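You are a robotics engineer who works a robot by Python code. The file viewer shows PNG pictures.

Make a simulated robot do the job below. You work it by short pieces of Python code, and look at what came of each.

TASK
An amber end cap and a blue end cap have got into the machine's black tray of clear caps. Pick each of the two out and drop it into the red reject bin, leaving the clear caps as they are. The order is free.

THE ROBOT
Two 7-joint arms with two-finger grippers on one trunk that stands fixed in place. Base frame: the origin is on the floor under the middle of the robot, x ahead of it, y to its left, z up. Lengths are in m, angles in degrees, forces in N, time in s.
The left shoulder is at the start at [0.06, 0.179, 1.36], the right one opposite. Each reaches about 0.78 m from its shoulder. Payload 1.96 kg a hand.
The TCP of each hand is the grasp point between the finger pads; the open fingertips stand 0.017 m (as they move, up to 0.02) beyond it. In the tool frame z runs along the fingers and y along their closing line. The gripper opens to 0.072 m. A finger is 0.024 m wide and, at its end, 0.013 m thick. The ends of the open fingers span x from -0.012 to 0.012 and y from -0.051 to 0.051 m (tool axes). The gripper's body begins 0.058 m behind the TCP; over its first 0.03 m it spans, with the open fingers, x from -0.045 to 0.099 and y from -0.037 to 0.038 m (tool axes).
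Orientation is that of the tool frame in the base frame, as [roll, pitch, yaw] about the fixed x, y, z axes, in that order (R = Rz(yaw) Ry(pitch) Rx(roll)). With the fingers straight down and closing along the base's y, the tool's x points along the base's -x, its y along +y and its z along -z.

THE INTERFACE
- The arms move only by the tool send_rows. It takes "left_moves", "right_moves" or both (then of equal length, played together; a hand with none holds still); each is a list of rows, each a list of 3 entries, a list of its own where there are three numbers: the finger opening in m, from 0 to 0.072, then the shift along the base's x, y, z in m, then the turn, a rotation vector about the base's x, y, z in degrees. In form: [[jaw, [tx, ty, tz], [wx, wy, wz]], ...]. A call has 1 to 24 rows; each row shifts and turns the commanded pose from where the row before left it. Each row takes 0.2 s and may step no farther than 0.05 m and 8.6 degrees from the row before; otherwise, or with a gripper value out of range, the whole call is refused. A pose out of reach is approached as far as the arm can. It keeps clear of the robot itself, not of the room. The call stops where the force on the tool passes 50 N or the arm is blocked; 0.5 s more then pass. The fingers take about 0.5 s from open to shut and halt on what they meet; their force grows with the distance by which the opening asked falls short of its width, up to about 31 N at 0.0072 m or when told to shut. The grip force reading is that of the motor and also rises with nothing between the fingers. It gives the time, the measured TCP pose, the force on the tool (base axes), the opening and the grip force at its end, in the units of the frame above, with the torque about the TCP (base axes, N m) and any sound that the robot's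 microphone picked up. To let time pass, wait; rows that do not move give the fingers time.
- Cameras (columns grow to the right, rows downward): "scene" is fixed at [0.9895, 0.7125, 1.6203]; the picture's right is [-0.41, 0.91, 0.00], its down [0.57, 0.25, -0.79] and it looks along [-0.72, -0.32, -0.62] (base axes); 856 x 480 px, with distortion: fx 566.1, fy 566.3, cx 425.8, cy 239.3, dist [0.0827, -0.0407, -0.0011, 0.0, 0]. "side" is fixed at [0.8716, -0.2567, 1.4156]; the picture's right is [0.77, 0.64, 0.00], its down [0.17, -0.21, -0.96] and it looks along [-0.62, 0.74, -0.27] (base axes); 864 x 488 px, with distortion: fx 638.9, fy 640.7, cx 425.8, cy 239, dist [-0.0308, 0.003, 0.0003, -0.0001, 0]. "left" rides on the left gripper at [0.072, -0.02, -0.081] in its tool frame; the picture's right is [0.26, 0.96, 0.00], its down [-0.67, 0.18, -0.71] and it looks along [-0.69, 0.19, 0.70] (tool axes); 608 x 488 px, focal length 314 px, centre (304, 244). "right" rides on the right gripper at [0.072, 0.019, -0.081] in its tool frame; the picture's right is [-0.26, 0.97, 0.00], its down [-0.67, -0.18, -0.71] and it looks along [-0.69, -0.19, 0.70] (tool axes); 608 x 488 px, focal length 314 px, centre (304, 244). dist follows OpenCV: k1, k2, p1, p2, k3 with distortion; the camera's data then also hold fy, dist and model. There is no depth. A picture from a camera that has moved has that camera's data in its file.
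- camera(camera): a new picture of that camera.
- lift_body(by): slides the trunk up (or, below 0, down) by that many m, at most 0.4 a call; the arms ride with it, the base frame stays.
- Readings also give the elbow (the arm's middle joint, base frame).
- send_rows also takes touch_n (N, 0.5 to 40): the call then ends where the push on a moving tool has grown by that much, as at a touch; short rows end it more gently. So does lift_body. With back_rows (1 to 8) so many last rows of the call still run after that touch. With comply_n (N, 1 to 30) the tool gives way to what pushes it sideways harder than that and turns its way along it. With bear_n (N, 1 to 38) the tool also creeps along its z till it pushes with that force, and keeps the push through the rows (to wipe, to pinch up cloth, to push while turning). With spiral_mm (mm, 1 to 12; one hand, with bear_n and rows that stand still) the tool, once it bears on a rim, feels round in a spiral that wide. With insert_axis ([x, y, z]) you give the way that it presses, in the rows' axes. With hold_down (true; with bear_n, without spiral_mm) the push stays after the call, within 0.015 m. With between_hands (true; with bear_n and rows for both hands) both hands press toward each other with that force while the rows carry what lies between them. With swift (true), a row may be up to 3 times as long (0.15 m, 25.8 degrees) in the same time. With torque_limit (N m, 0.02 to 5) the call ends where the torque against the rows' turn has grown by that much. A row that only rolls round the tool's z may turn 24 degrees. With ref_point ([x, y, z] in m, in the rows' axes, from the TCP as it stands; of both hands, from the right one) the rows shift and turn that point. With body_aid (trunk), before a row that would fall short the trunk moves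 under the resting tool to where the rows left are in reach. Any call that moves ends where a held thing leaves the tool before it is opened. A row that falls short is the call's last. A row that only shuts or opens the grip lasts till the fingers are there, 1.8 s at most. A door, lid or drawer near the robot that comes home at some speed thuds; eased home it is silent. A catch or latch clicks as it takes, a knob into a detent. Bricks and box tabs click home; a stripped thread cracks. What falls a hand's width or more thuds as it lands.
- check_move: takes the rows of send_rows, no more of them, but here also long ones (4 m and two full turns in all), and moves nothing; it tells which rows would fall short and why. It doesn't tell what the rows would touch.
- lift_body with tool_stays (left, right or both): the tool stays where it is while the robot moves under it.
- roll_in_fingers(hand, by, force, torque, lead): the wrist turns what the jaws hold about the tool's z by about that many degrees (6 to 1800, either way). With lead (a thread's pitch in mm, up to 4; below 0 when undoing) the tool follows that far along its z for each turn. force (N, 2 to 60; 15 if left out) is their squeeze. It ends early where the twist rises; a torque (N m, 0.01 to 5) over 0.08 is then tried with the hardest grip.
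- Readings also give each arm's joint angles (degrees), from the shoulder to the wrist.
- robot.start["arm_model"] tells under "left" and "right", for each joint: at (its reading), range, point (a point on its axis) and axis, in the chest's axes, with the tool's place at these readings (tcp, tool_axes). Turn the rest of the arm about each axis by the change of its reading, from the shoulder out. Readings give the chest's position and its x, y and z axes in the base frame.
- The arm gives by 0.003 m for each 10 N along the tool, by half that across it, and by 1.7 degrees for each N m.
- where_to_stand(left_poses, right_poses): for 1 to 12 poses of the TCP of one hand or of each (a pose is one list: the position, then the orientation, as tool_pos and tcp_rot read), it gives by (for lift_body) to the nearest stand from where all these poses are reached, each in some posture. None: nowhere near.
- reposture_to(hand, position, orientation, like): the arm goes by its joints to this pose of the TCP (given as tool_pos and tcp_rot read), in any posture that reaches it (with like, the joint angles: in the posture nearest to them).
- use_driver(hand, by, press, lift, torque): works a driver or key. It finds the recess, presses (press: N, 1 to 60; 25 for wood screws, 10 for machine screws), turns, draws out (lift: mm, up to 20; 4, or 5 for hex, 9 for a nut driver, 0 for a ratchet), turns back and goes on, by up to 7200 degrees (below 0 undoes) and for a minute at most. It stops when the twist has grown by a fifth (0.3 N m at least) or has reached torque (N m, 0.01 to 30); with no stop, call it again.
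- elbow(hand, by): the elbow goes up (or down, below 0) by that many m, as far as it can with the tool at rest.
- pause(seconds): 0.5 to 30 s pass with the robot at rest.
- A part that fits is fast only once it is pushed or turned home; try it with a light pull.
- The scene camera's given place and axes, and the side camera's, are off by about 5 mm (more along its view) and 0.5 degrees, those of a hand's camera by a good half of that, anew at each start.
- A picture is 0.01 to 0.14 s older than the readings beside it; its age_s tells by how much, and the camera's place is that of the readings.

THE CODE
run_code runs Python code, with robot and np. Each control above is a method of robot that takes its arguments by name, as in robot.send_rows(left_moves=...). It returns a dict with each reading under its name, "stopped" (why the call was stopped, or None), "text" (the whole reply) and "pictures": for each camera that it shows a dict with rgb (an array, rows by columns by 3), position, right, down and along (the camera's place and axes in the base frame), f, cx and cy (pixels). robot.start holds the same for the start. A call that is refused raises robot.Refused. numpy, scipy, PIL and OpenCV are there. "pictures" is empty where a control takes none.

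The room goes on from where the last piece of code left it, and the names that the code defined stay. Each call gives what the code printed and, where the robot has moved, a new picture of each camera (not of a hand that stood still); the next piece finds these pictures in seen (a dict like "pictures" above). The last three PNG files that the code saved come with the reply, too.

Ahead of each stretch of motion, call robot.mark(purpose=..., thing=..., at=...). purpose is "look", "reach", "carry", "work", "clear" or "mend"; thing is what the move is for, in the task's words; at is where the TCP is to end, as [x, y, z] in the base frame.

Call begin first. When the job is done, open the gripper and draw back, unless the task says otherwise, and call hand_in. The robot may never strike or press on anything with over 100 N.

Request:
begin()

```text
The code runs in /workdir/runs/start0.
clock: 0.0
left_tool_pos: [0.0694, 0.5265, 1.2845]
left_tcp_rot: [-179.9, -0.1, 179.9]
left_force: [0.3, -0.3, 0.9]
left_wrist_torque: [0.01, -0.02, 0.02]
left_width: 0.0719
left_finger_force: 0.0
left_joint angles: [17.2, 43.5, -89.8, 117.1, -133.1, -70.4, 53.4]
left_elbow: [0.2269, 0.2665, 1.5546]
right_tool_pos: [0.3399, 0.023, 1.2244]
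right_tcp_rot: [-179.9, 0.0, 180.0]
right_force: [-0.5, -0.2, 0.3]
right_wrist_torque: [0.0, -0.02, 0.0]
right_width: 0.072
right_finger_force: 0.1
right_joint angles: [-30.6, 14.2, 5.3, 121.6, -1.8, 44.3, 37.1]
right_elbow: [0.1428, -0.1235, 1.6123]
trunk travel left (down, up): [-0.905, 0.085]
chest position: [0.0003, 0.002, 1.3604]
chest axes: [[1.0, 0.0, -0.0008], [0.0, 1.0, -0.0014], [0.0008, 0.0014, 1.0]]
at 0 s; pictures: scene, right, left, side
```

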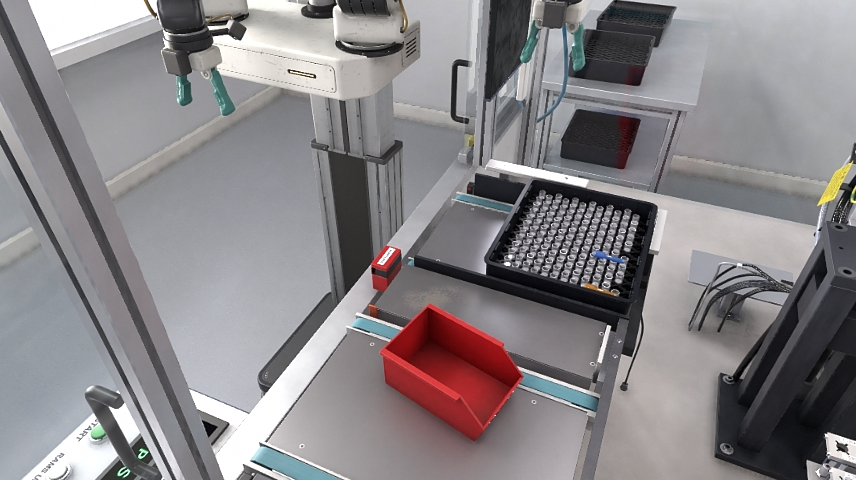

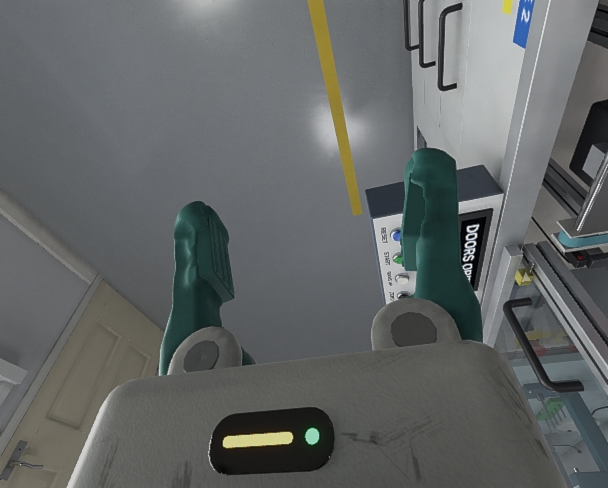

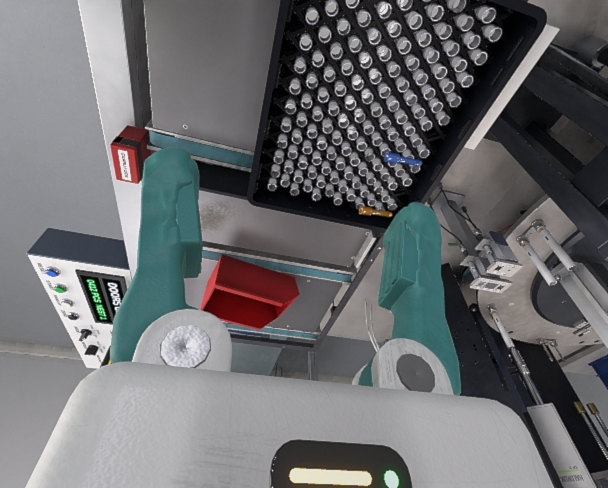

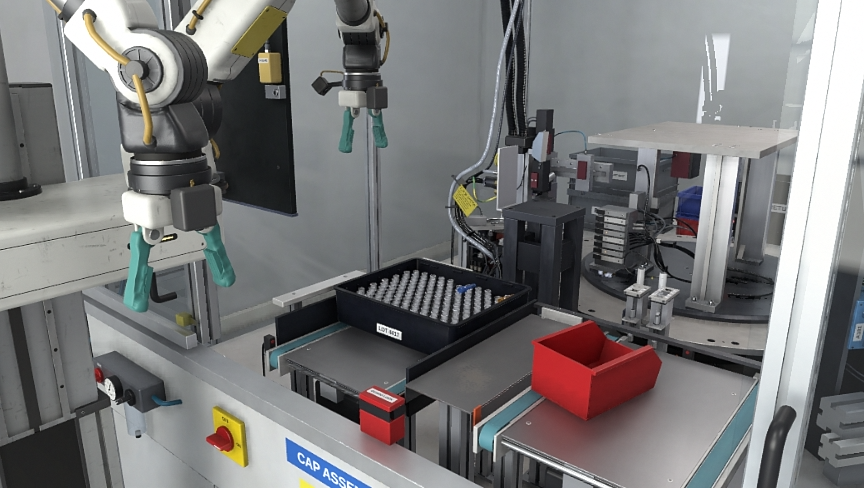

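```python
from PIL import Image
import cv2
P=robot.start['pictures']
for k,v in P.items():
    print(k,{a:b for a,b in v.items() if a!='rgb'}, v['rgb'].shape)
print(robot.start.keys())
print(robot.start['arm_model'])
def crop(p,box,s,name):
    im=Image.fromarray(p['rgb']).crop(box)
    im=im.resize((im.width*s,im.height*s),Image.BICUBIC); im.save(name)
crop(P['scene'],(560,220,660,320),10,'a.png')
crop(P['left'],(340,130,440,230),10,'b.png')
crop(P['side'],(430,255,530,335),10,'c.png')
```

```text
scene {'position': array([0.9895, 0.7125, 1.6203]), 'right': array([-0.4084,  0.9128,  0.    ]), 'down': array([ 0.5653,  0.2529, -0.7852]), 'along': array([-0.7167, -0.3206, -0.6193]), 'f': 566.1, 'cx': 425.8, 'cy': 239.3, 'fy': 566.3, 'dist': array([ 0.0827, -0.0407, -0.0011,  0.    ,  0.    ]), 'model': 'radial', 'age_s': 0.032} (480, 856, 3)
right {'position': array([0.2677, 0.0428, 1.3059]), 'right': array([2.609e-01, 9.654e-01, 2.000e-04]), 'down': array([ 0.6751, -0.1826,  0.7147]), 'along': array([ 0.69  , -0.1863, -0.6994]), 'f': 314.4, 'cx': 304.0, 'cy': 244.0, 'age_s': 0.026} (488, 608, 3)
left {'position': array([-0.0056,  0.5075,  1.3647]), 'right': array([-2.613e-01,  9.652e-01,  9.000e-04]), 'down': array([0.6743, 0.1819, 0.7157]), 'along': array([ 0.6907,  0.1877, -0.6984]), 'f': 314.4, 'cx': 304.0, 'cy': 244.0, 'age_s': 0.024} (488, 608, 3)
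side {'position': array([ 0.8716, -0.2567,  1.4156]), 'right': array([0.7672, 0.6414, 0.    ]), 'down': array([ 0.1732, -0.2071, -0.9629]), 'along': array([-0.6176,  0.7387, -0.27  ]), 'f': 638.9, 'cx': 425.8, 'cy': 239.0, 'fy': 640.7, 'dist': array([-0.0308,  0.003 ,  0.0003, -0.0001,  0.    ]), 'model': 'radial', 'age_s': 0.049} (488, 864, 3)
dict_keys(['stopped', 'text', 'clock', 'left_tool_pos', 'left_tcp_rot', 'left_force', 'left_wrist_torque', 'left_width', 'left_finger_force', 'left_joint angles', 'left_elbow', 'right_tool_pos', 'right_tcp_rot', 'right_force', 'right_wrist_torque', 'right_width', 'right_finger_force', 'right_joint angles', 'right_elbow', 'trunk travel left (down, up)', 'chest position', 'chest axes', 'pictures', 'arm_model'])
{'left': {'at': [17.23, 43.48, -89.76, 117.11, -133.06, -70.44, 53.42], 'range': [[-129.0, 129.0], [-18.0, 155.0], [-147.0, 147.0], [2.0, 147.0], [-164.0, 164.0], [-115.0, 55.0], [-172.0, 172.0]], 'point': [[0.059, 0.1767, -0.0993], [0.0589, 0.1766, 0.0007], [0.1121, 0.193, 0.0595], [0.2261, 0.2644, 0.1967], [0.1855, 0.3617, 0.1857], [0.0662, 0.5232, 0.1149], [0.0663, 0.5234, 0.0449]], 'axis': [[-0.0008, -0.0014, 1.0], [-0.2962, 0.9551, 0.0011], [-0.6566, -0.2027, -0.7264], [-0.6949, -0.2118, 0.6872], [0.5602, -0.7586, 0.3326], [0.8038, 0.5948, 0.0027], [-0.0009, -0.0034, 1.0]], 'slides': [False, False, False, False, False, False, False], 'tcp': [0.0664, 0.5238, -0.0731], 'tool_axes': [[-1.0, 0.0014, -0.0009], [0.0014, 1.0, 0.0034], [0.0009, 0.0034, -1.0]]}, 'right': {'at': [-30.59, 14.17, 5.35, 121.62, -1.85, 44.28, 37.09], 'range': [[-129.0, 129.0], [-18.0, 155.0], [-147.0, 147.0], [2.0, 147.0], [-164.0, 164.0], [-115.0, 55.0], [-172.0, 172.0]], 'point': [[0.059, -0.1804, -0.0998], [0.0589, -0.1805, 0.0002], [0.0759, -0.1705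, 0.0787], [0.1427, -0.1275, 0.2536], [0.2189, -0.0712, 0.2062], [0.3376, 0.0187, 0.054], [0.3376, 0.0189, -0.016]], 'axis': [[0.0008, 0.0014, -1.0], [-0.5089, 0.8608, 0.0008], [0.21, 0.1232, 0.9699], [-0.5845, 0.811, 0.0235], [0.5574, 0.4224, -0.7148], [-0.6032, 0.7976, 0.001], [0.0007, 0.0018, -1.0]], 'slides': [False, False, False, False, False, False, False], 'tcp': [0.3377, 0.0191, -0.134], 'tool_axes': [[-1.0, -0.0001, -0.0007], [-0.0001, 1.0, 0.0018], [0.0007, 0.0018, -1.0]]}}
at 0 s; pictures: a.png, b.png, c.png
```

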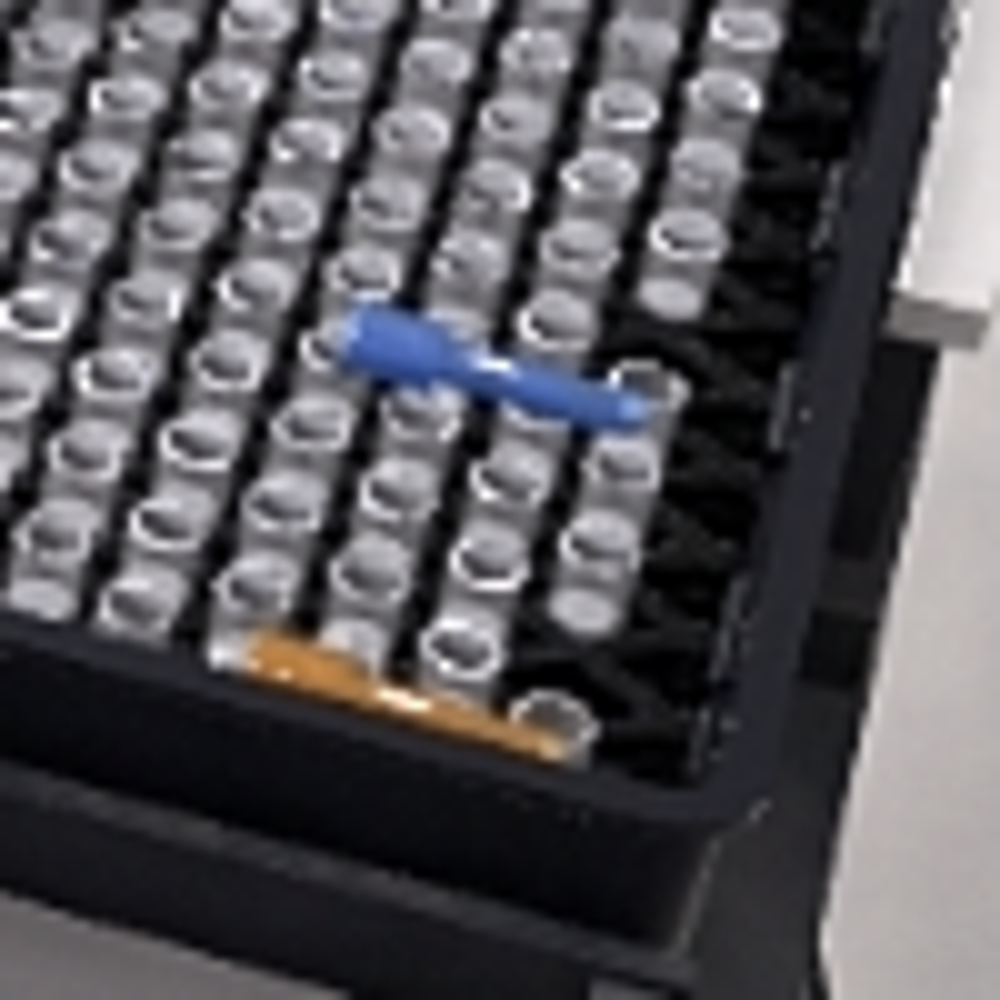

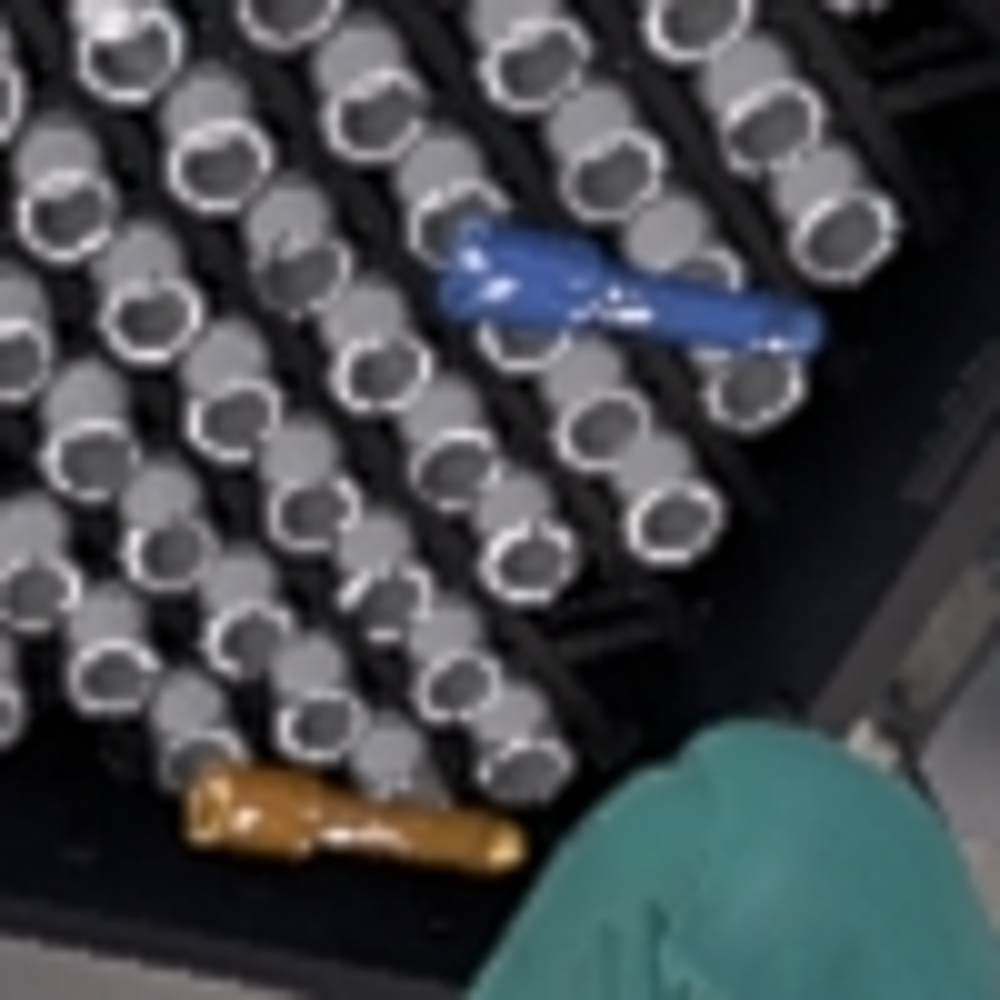

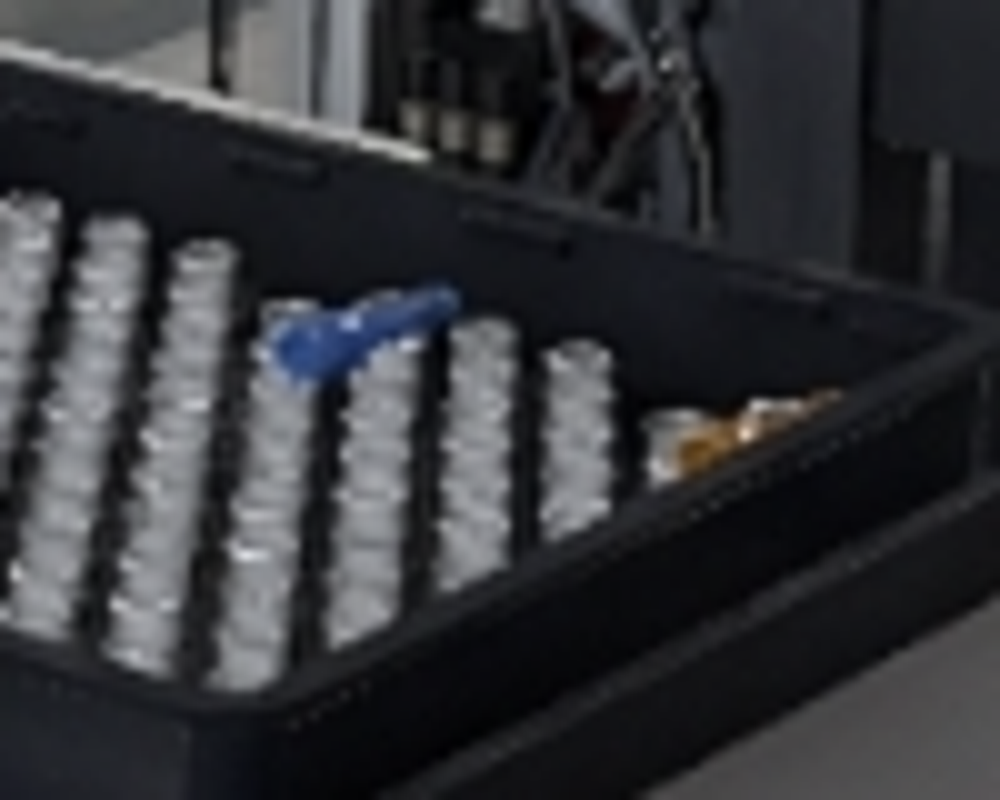

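```python
def ray(p,u,v):
    if 'dist' in p:
        K=np.array([[p['f'],0,p['cx']],[0,p['fy'],p['cy']],[0,0,1]])
        x,y=cv2.undistortPoints(np.array([[[u,v]]],float),K,np.array(p['dist'],float))[0,0]
    else:
        x=(u-p['cx'])/p['f'];y=(v-p['cy'])/p['f']
    d=x*p['right']+y*p['down']+p['along']
    return np.array(p['position']),d/np.linalg.norm(d)
def proj(p,X):
    d=np.array(X)-p['position']
    c=np.array([d@p['right'],d@p['down'],d@p['along']])
    if 'dist' in p:
        K=np.array([[p['f'],0,p['cx']],[0,p['fy'],p['cy']],[0,0,1]])
        return cv2.projectPoints(c.reshape(1,1,3),np.zeros(3),np.zeros(3),K,np.array(p['dist'],float))[0][0,0]
    return np.array([p['cx']+p['f']*c[0]/c[2],p['cy']+p['f']*c[1]/c[2]])
def tri(obs):
    A=np.zeros((3,3));b=np.zeros(3)
    for p,u,v in obs:
        o,d=ray(p,u,v);M=np.eye(3)-np.outer(d,d);A+=M;b+=M@o
    X=np.linalg.solve(A,b)
    return X,[np.round(proj(p,X)-[u,v],1) for p,u,v in obs]
def onz(p,u,v,z):
    o,d=ray(p,u,v);return o+d*(z-o[2])/d[2]
np.set_printoptions(precision=4,suppress=True)
S,L,D=P['scene'],P['left'],P['side']
def cc(box,s,x,y): return (box[0]+x/s-0.5,box[1]+y/s-0.5)
a=lambda x,y:(S,*cc((560,220),10,x,y)); b=lambda x,y:(L,*cc((340,130),10,x,y)); c=lambda x,y:(D,*cc((430,255),10,x,y))
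print('blue big',tri([a(350,335),b(455,268),c(295,352)]))
print('blue tip',tri([a(648,413),b(822,332),c(458,298)]))
print('amb big',tri([a(250,660),b(200,808),c(695,460)]))
print('amb tip',tri([a(568,752),b(528,845),c(842,398)]))
crop(P['scene'],(460,160,680,340),5,'a.png')
crop(P['left'],(220,0,580,260),3,'b.png')
crop(P['side'],(320,240,560,380),5,'c.png')
```

```text
blue big (array([0.1776, 0.6694, 0.9904]), [array([0.3, 0.6]), array([0.2, 1.3]), array([-1.2,  0.2])])
blue tip (array([0.1761, 0.7215, 0.9877]), [array([1.7, 1.5]), array([-1.4,  1.9]), array([-2.2, -0.3])])
amb big (array([0.2699, 0.6706, 0.9921]), [array([-0.1,  0.9]), array([0.1, 0.2]), array([-0.6, -0.5])])
amb tip (array([0.2671, 0.7226, 0.9887]), [array([1.4, 1.4]), array([-1.3,  0.5]), array([-1.3, -0.6])])
at 0 s; pictures: a.png, b.png, c.png
```

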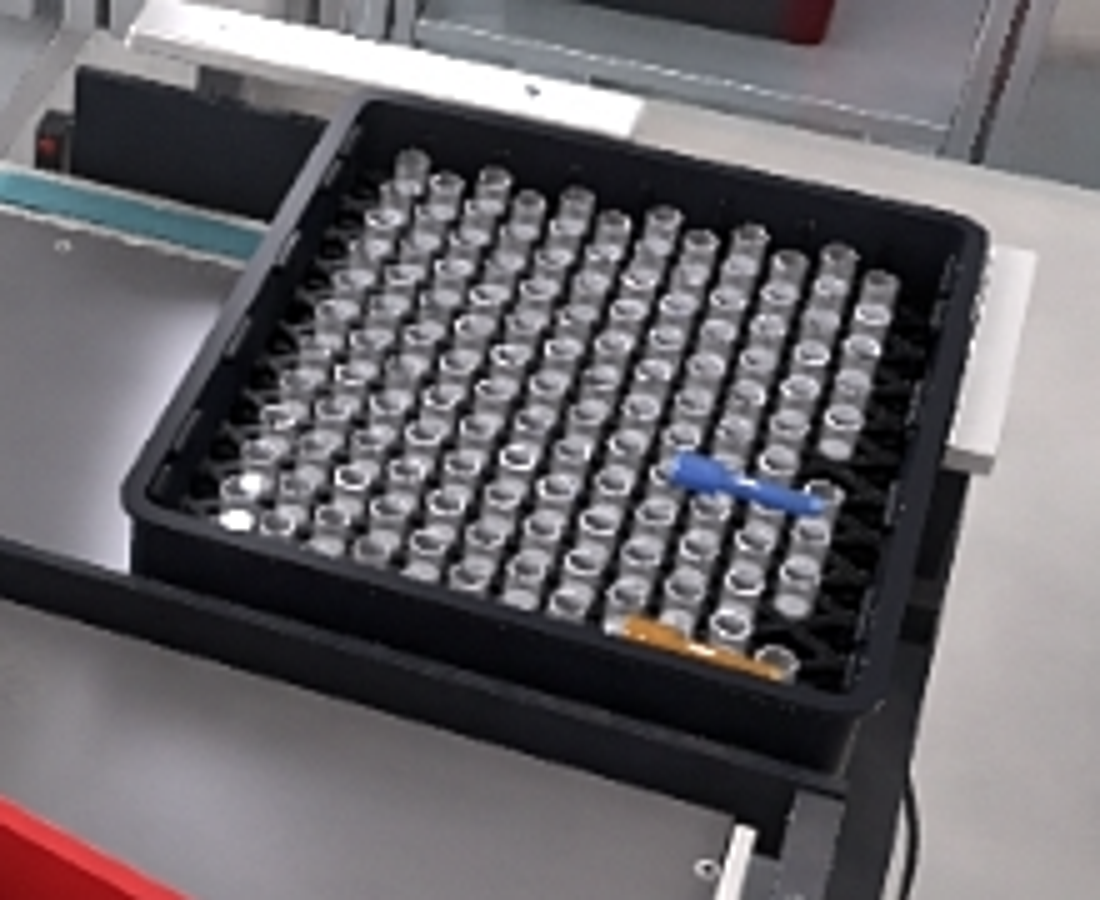

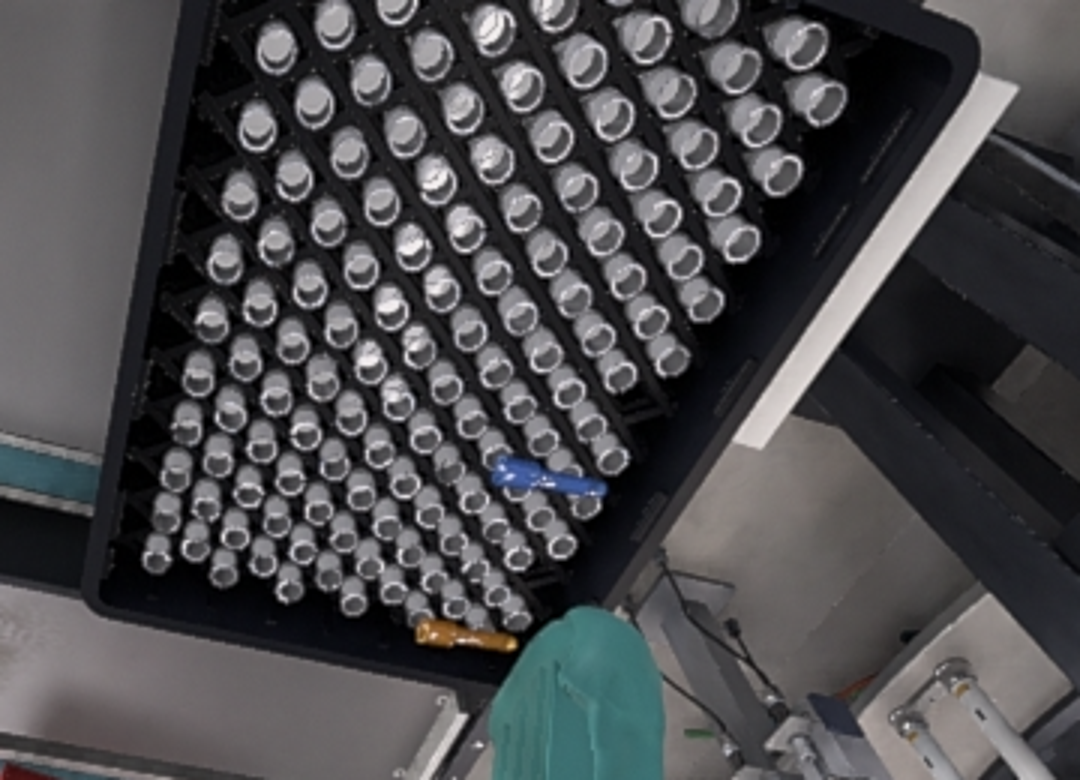

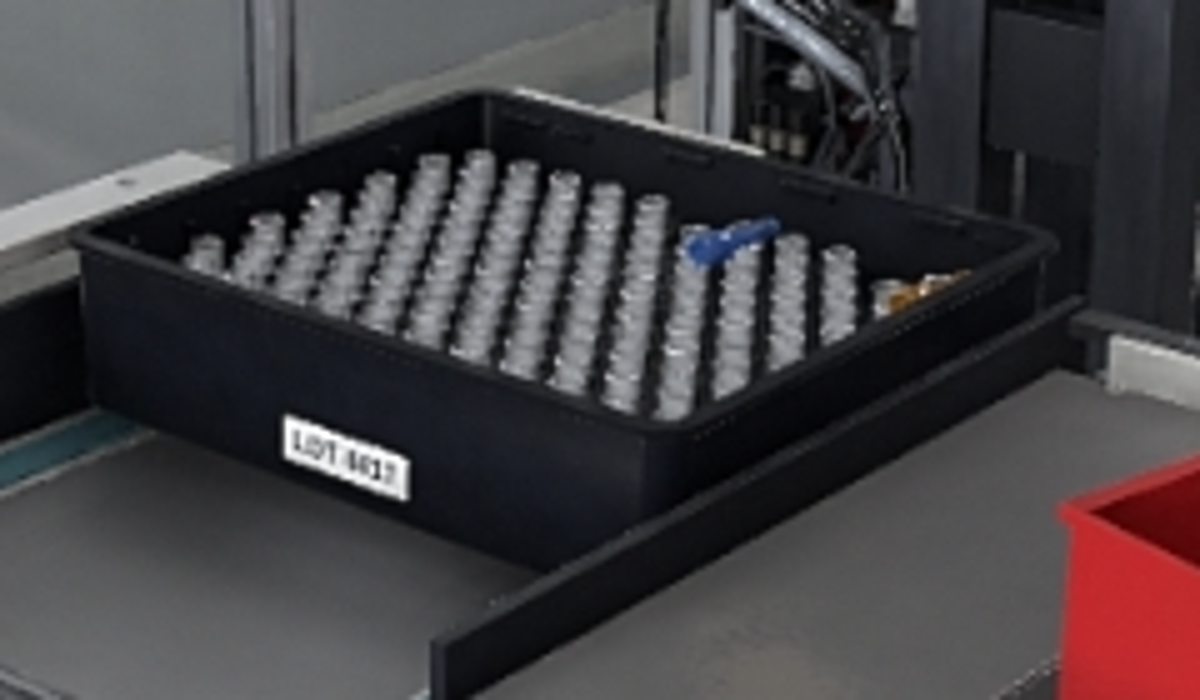

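```python
a=lambda x,y:(S,*cc((460,160),5,x,y)); b=lambda x,y:(L,*cc((220,0),3,x,y)); c=lambda x,y:(D,*cc((320,240),5,x,y))
print('rim near +x',tri([a(135,505),b(95,603),c(668,427)]))
print('rim far +x',tri([a(865,708),c(1048,240)]))
print('rim far -x',tri([a(978,225),b(965,45),c(487,92)]))
print('rim near -x',tri([a(355,97),c(78,238)]))
print('cap near +x', tri([a(241,489),b(156,558)]))
print('cap far -x', tri([a(879,283),b(825,102)]))
def gcrop(p,box,s,name,g=0.5):
    r=(255*(p['rgb']/255.)**g).astype(np.uint8)
    im=Image.fromarray(r).crop(box)
    im=im.resize((im.width*s,im.height*s),Image.BICUBIC); im.save(name)
crop(P['scene'],(360,290,540,450),5,'a.png')
gcrop(P['left'],(180,160,440,350),4,'b.png')
crop(P['side'],(510,300,690,440),5,'c.png')
```

```text
rim near +x (array([0.287 , 0.509 , 1.0019]), [array([-0.5,  0.8]), array([0.9, 0.7]), array([-1.1, -0.4])])
rim far +x (array([0.2882, 0.7446, 1.002 ]), [array([-0.3,  1.6]), array([-0.8, -1.1])])
rim far -x (array([-0.0009,  0.746 ,  0.9994]), [array([0.8, 0.9]), array([-0.1,  6.6]), array([-3.2,  0.4])])
rim near -x (array([0.0096, 0.5063, 1.003 ]), [array([-0. ,  0.4]), array([-0.2, -0.4])])
cap near +x (array([0.256 , 0.5344, 0.9964]), [array([-1.7, -0.3]), array([2.2, 0.1])])
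cap far -x (array([0.0212, 0.7176, 0.9814]), [array([ 0.9, -0.3]), array([-1.8, -0. ])])
at 0 s; pictures: a.png, b.png, c.png
```

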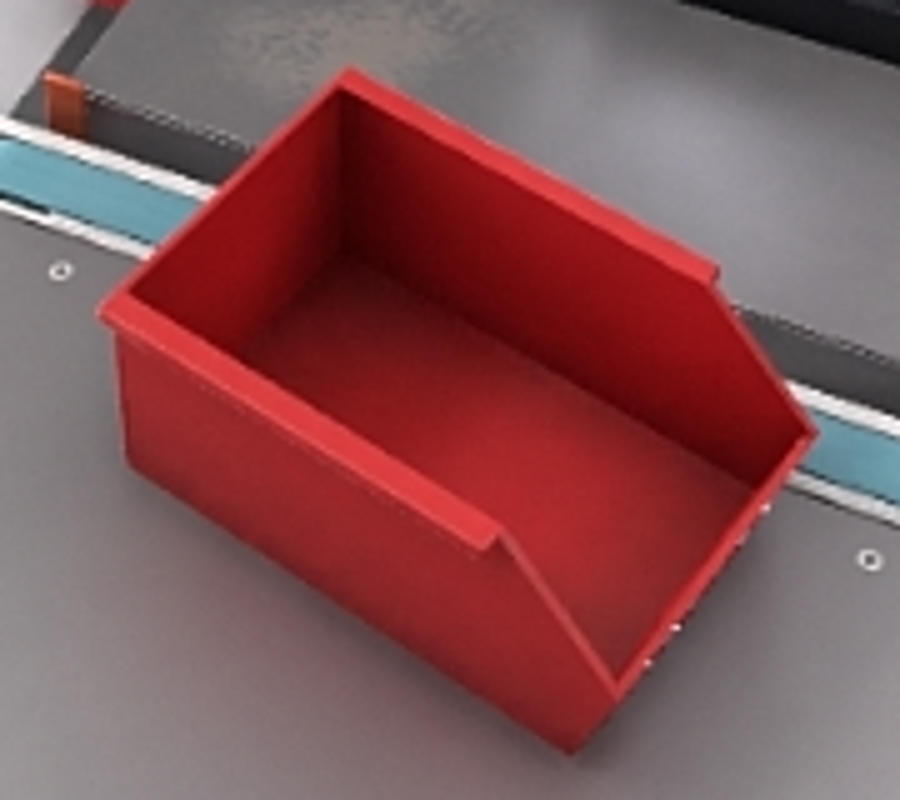

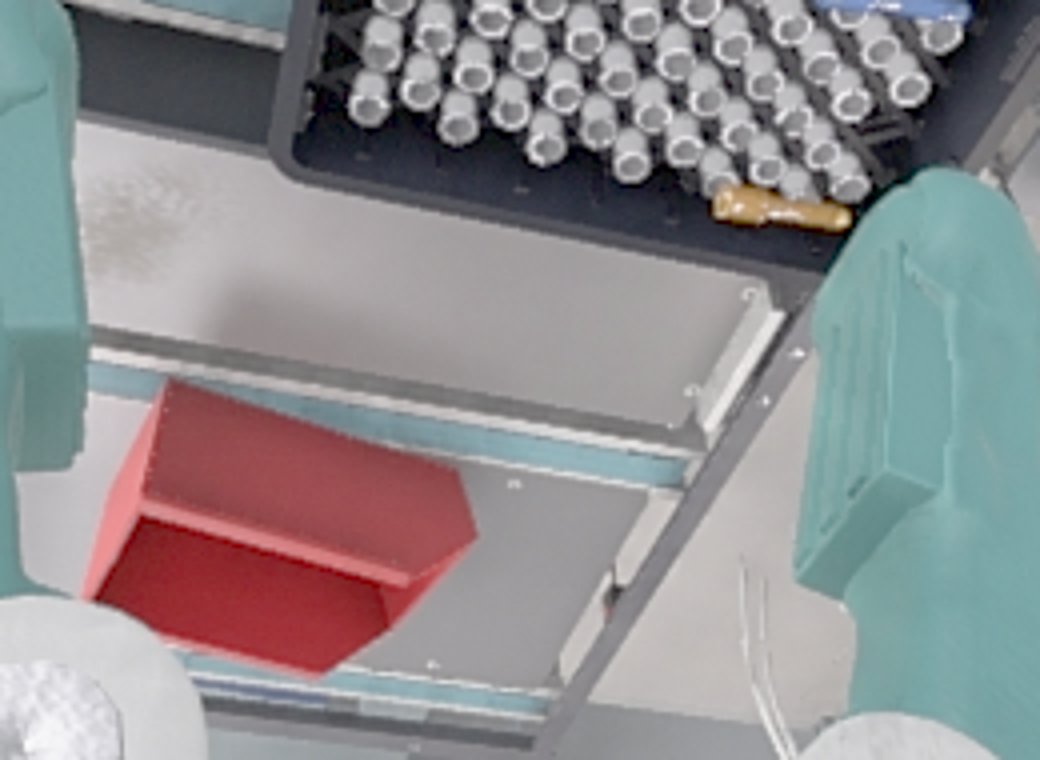

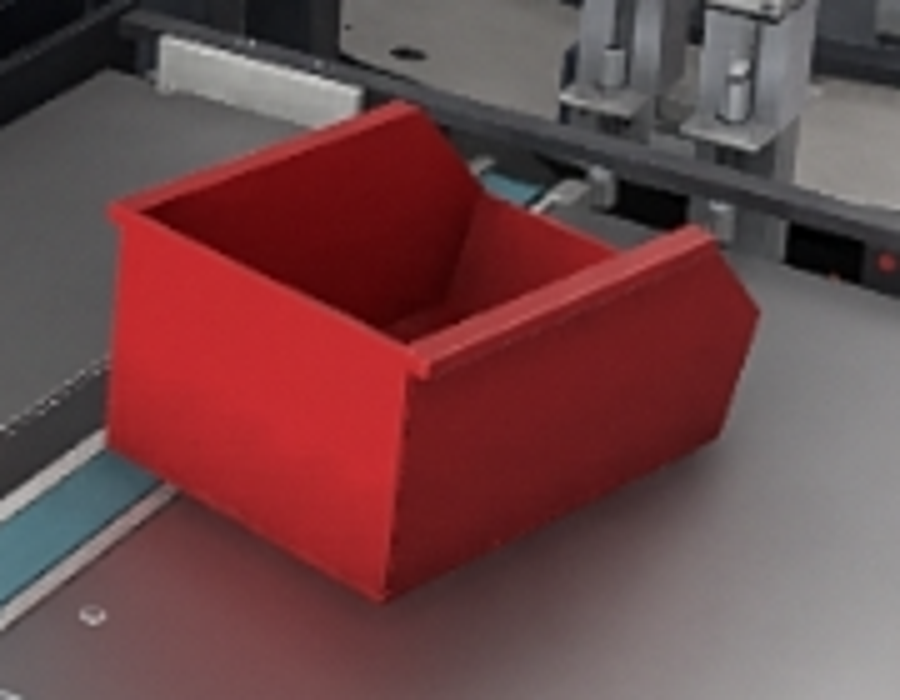

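```python
a=lambda x,y:(S,*cc((360,290),5,x,y)); b=lambda x,y:(L,*cc((180,160),4,x,y)); c=lambda x,y:(D,*cc((510,300),5,x,y))
print('bin top near -x',tri([a(350,68),b(143,497),c(108,207)]))
print('bin top near +x',tri([a(98,312),c(428,364)]))
print('bin top far -x',tri([a(718,267),b(410,577),c(397,101)]))
print('bin top far +x',tri([a(483,545),b(320,677),c(712,234)]))
print('bin bot near +x',tri([a(128,465),c(385,600)]))
print('bin bot far +x',tri([a(572,755),c(719,437)]))
print('bin lip far +x',tri([a(620,692),c(759,313)]))
print('bin lip far -x',tri([a(818,432),b(478,535),c(484,193)]))
for n,k in zip('abc',['scene','side','left']):
    im=Image.fromarray(P[k]['rgb']);im.resize((im.width*2,im.height*2),Image.BICUBIC).save(n+'.png')
for yaw in (90,-90):
    r=robot.where_to_stand(left_poses=[[0.177,0.69,1.0,180,0,yaw],[0.269,0.69,1.0,180,0,yaw],[0.52,0.6,1.03,180,0,yaw]])
    print(yaw,r['text'])
```

```text
bin top near -x (array([0.4519, 0.4755, 1.0361]), [array([-1.5,  1.5]), array([ 0.9, -0.4]), array([-1. , -1.9])])
bin top near +x (array([0.5604, 0.4513, 1.0324]), [array([-0.8,  2.4]), array([-1.8, -1.9])])
bin top far -x (array([0.481 , 0.5975, 1.0368]), [array([-0.8,  1.9]), array([ 0.1, -0.5]), array([-0.8, -1.8])])
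bin top far +x (array([0.5882, 0.5724, 1.034 ]), [array([-0.8,  3. ]), array([-0.1, -0.3]), array([-1.6, -2.2])])
bin bot near +x (array([0.553 , 0.4529, 0.9604]), [array([-0.8,  2.3]), array([-1.8, -1.9])])
bin bot far +x (array([0.5868, 0.5987, 0.9591]), [array([-1. ,  3.2]), array([-2.2, -2. ])])
bin lip far +x (array([0.5898, 0.6101, 0.9963]), [array([-1.2,  4.1]), array([-2.7, -2.5])])
bin lip far -x (array([0.4942, 0.6329, 0.9985]), [array([-0.8,  3.4]), array([ 0., -0.]), array([-2. , -2.3])])
90 by: None
-90 by: None
at 0 s; pictures: scene, side, a.png, b.png, c.png
```

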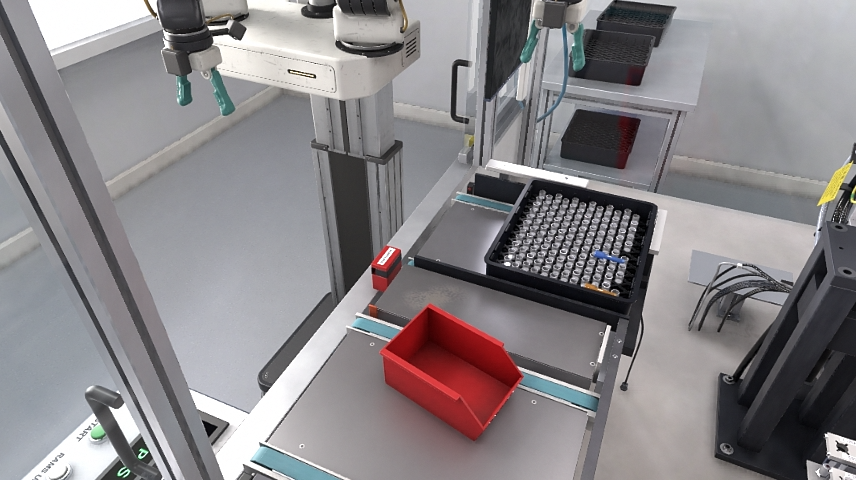

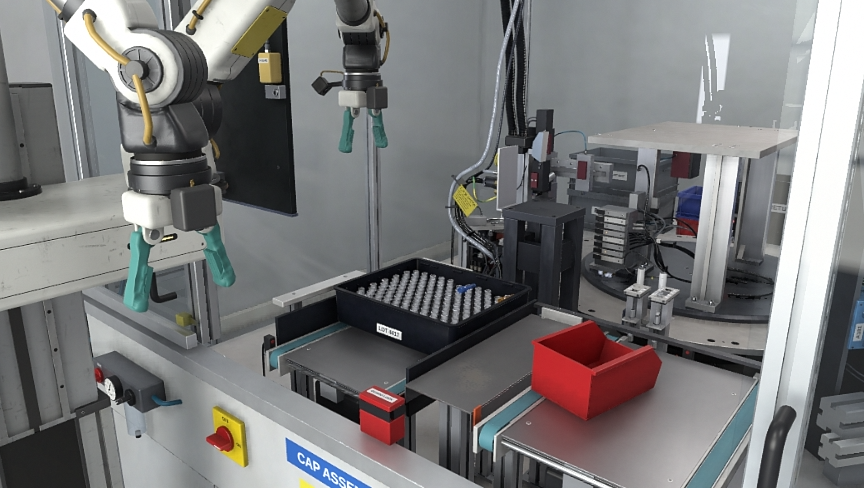

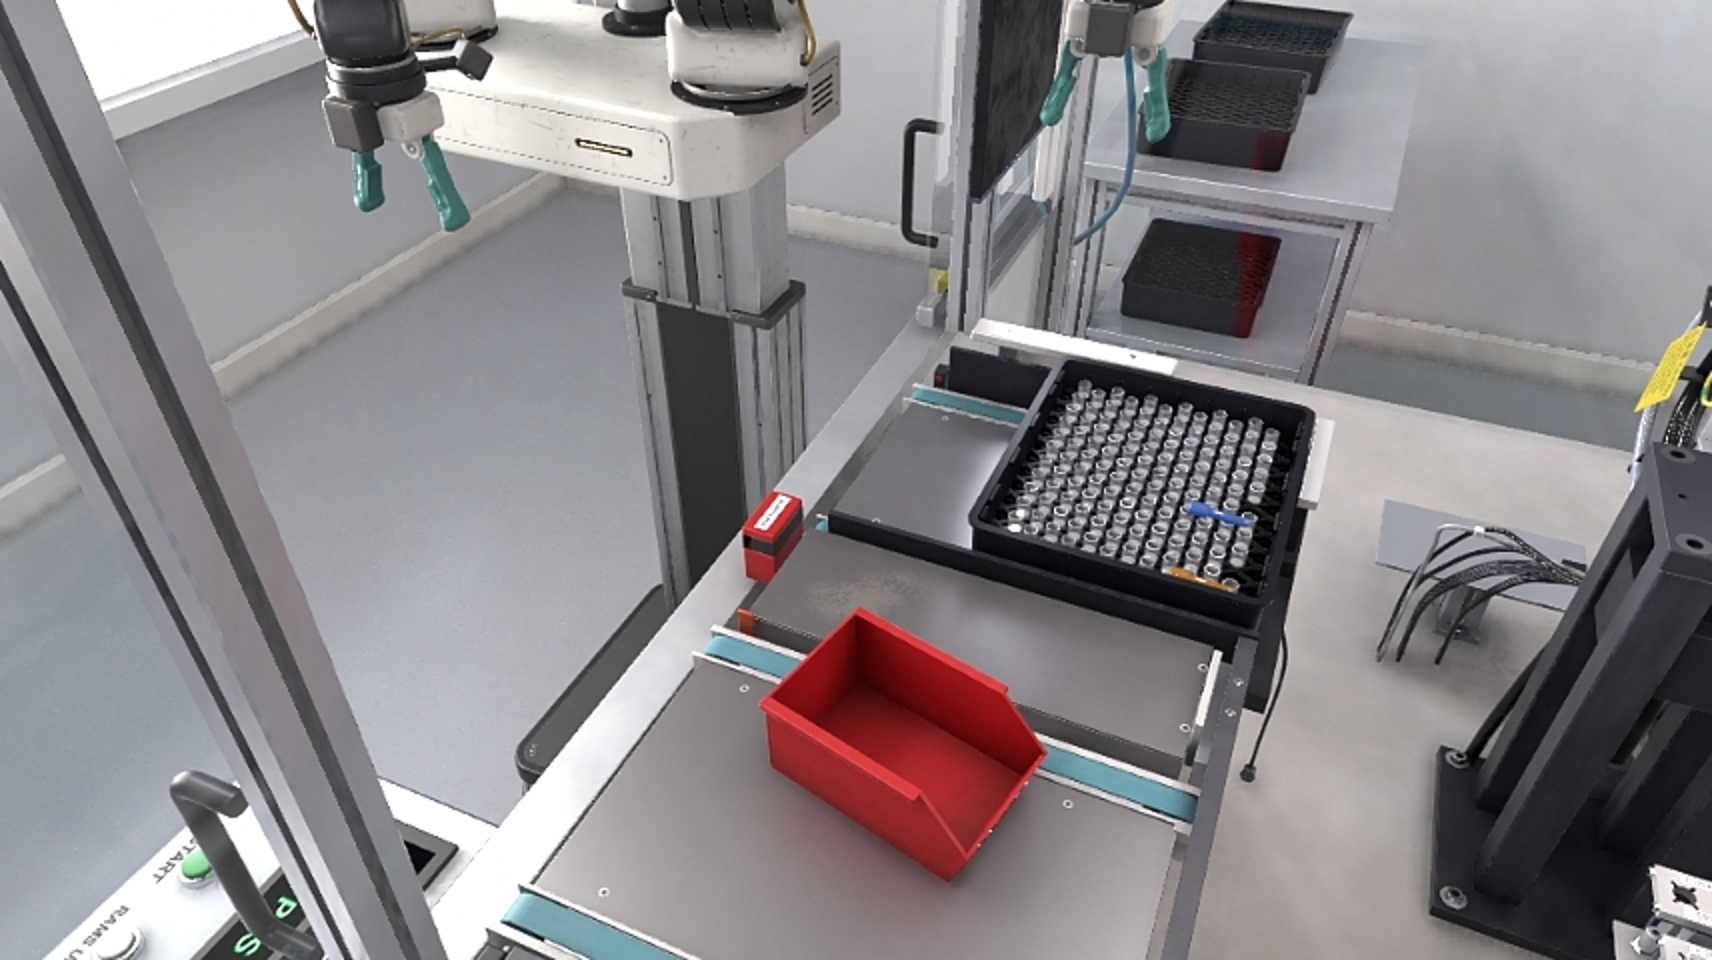

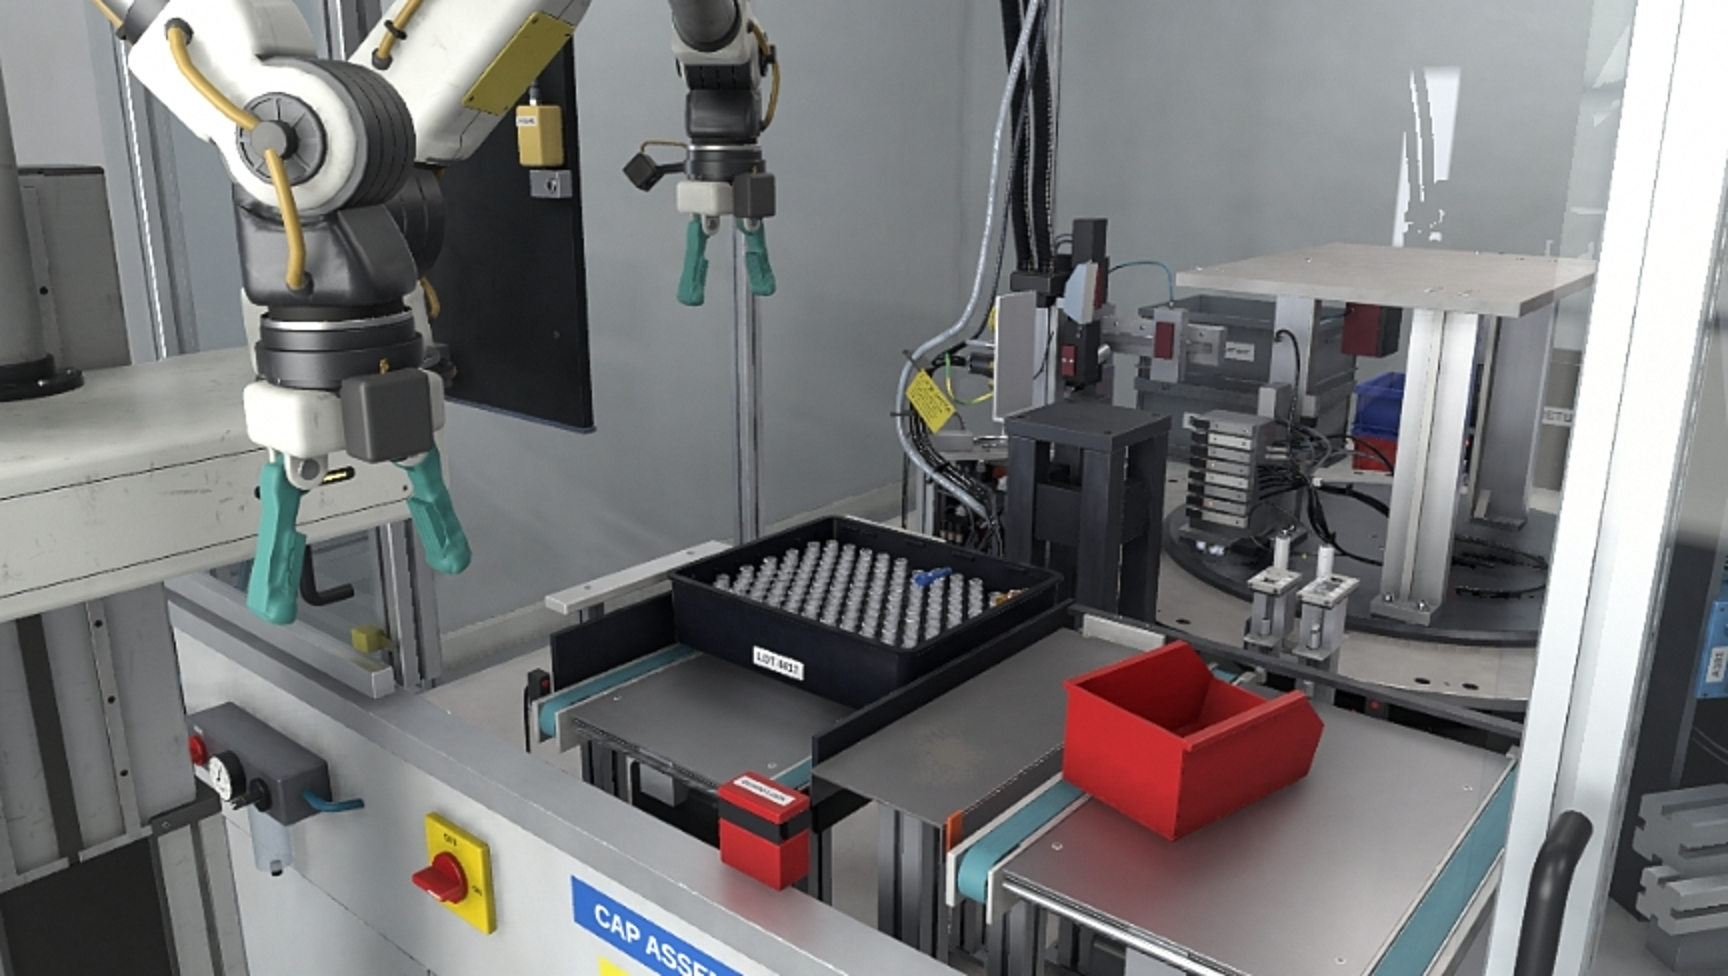

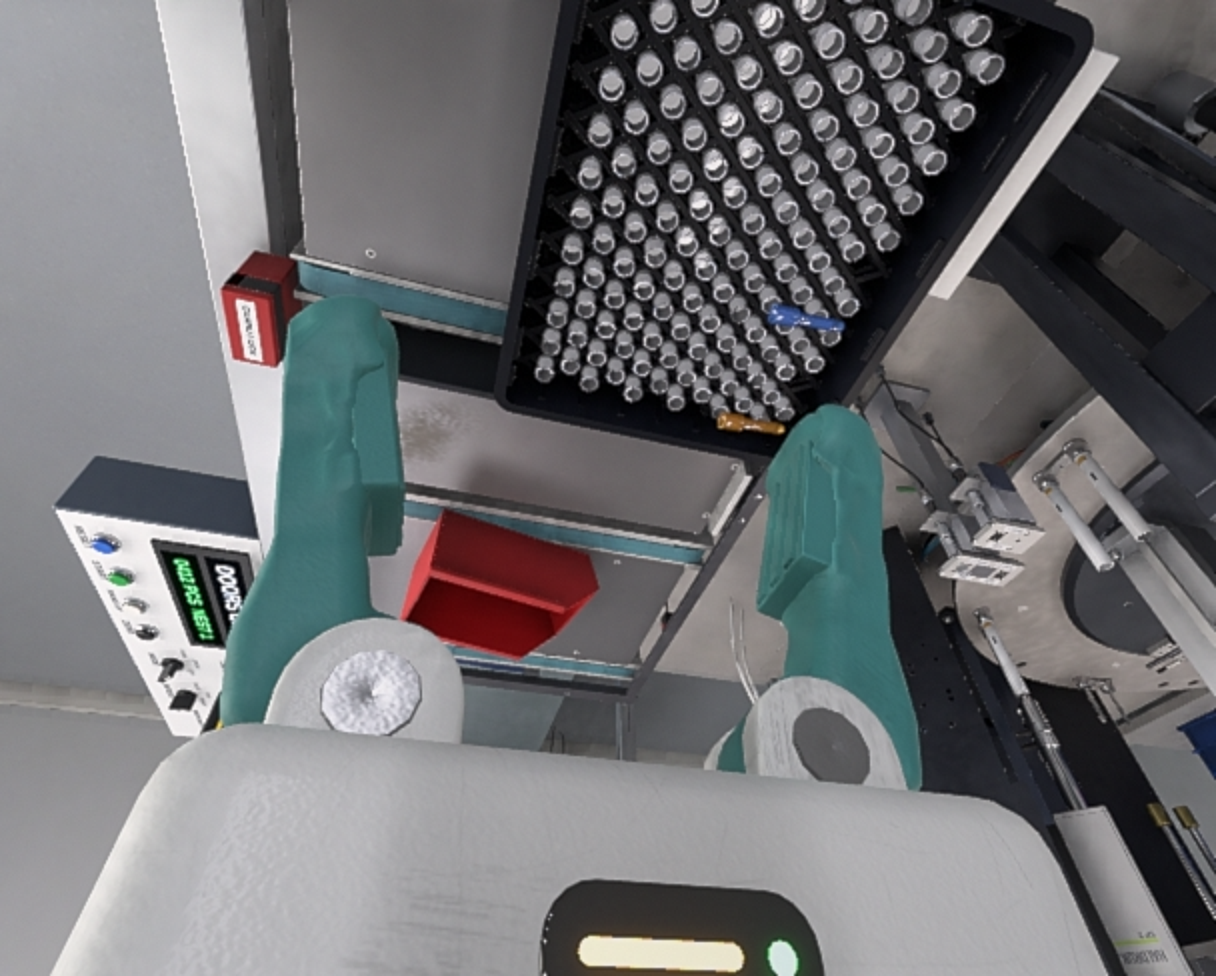

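```python
a=lambda x,y:(S,*cc((0,0),2,x,y)); c=lambda x,y:(D,*cc((0,0),2,x,y)); b=lambda x,y:(L,*cc((0,0),2,x,y))
print('handle low corner',tri([a(908,238),c(308,598)]))
print('handle low root',tri([a(937,242),c(352,590)]))
print('chest led L',tri([a(630,152),c(353,473)]))
print('monitor low corner',tri([a(975,200),c(448,402)]))
print('guard lock',tri([a(773,512),c(765,794),b(250,330)]))
print('chest corner top', onz(S,*cc((0,0),2,680,125),1.24), 'bottom', onz(S,*cc((0,0),2,680,200),1.16), onz(S,*cc((0,0),2,840,120),1.16),onz(S,*cc((0,0),2,745,190),1.16))
for pose in ([0.177,0.685,1.003,180,0,-90],[0.269,0.685,1.003,180,0,-90],[0.267,0.697,1.003,180,0,180],[0.267,0.697,1.003,180,0,0],[0.51,0.52,1.03,180,0,-90],[0.50,0.505,1.03,180,0,-90],[0.51,0.52,1.03,180,0,180]):
    print(pose,robot.where_to_stand(left_poses=[pose])['text'])
gcrop(P['side'],(110,200,250,320),8,'a.png',0.8)
gcrop(P['right'],(150,130,500,380),3,'b.png',0.6)
```

```text
handle low corner (array([-0.1975,  0.2555,  0.9977]), [array([ 0.1, -1.7]), array([1., 2.])])
handle low root (array([-0.1931,  0.2946,  0.9985]), [array([ 0.1, -0.3]), array([0.1, 0.3])])
chest led L (array([0.1605, 0.1203, 1.2107]), [array([0. , 0.2]), array([-0.1, -0.2])])
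monitor low corner (array([-0.0938,  0.3658,  1.145 ]), [array([ -0.4, -18.1]), array([ 9.6, 18.4])])
guard lock (array([0.3021, 0.3229, 0.9602]), [array([-1.5,  1. ]), array([-2.2, -1.8]), array([2.7, 0.6])])
chest corner top [0.1497 0.1696 1.24  ] bottom [0.134 0.151 1.16 ] [-0.1113  0.2051  1.16  ] [0.0887 0.1961 1.16  ]
[0.177, 0.685, 1.003, 180, 0, -90] by: -0.1
[0.269, 0.685, 1.003, 180, 0, -90] by: -0.1
[0.267, 0.697, 1.003, 180, 0, 180] by: None
[0.267, 0.697, 1.003, 180, 0, 0] by: None
[0.51, 0.52, 1.03, 180, 0, -90] by: None
[0.5, 0.505, 1.03, 180, 0, -90] by: -0.1
[0.51, 0.52, 1.03, 180, 0, 180] by: None
at 0 s; pictures: scene, side, a.png, b.png
```

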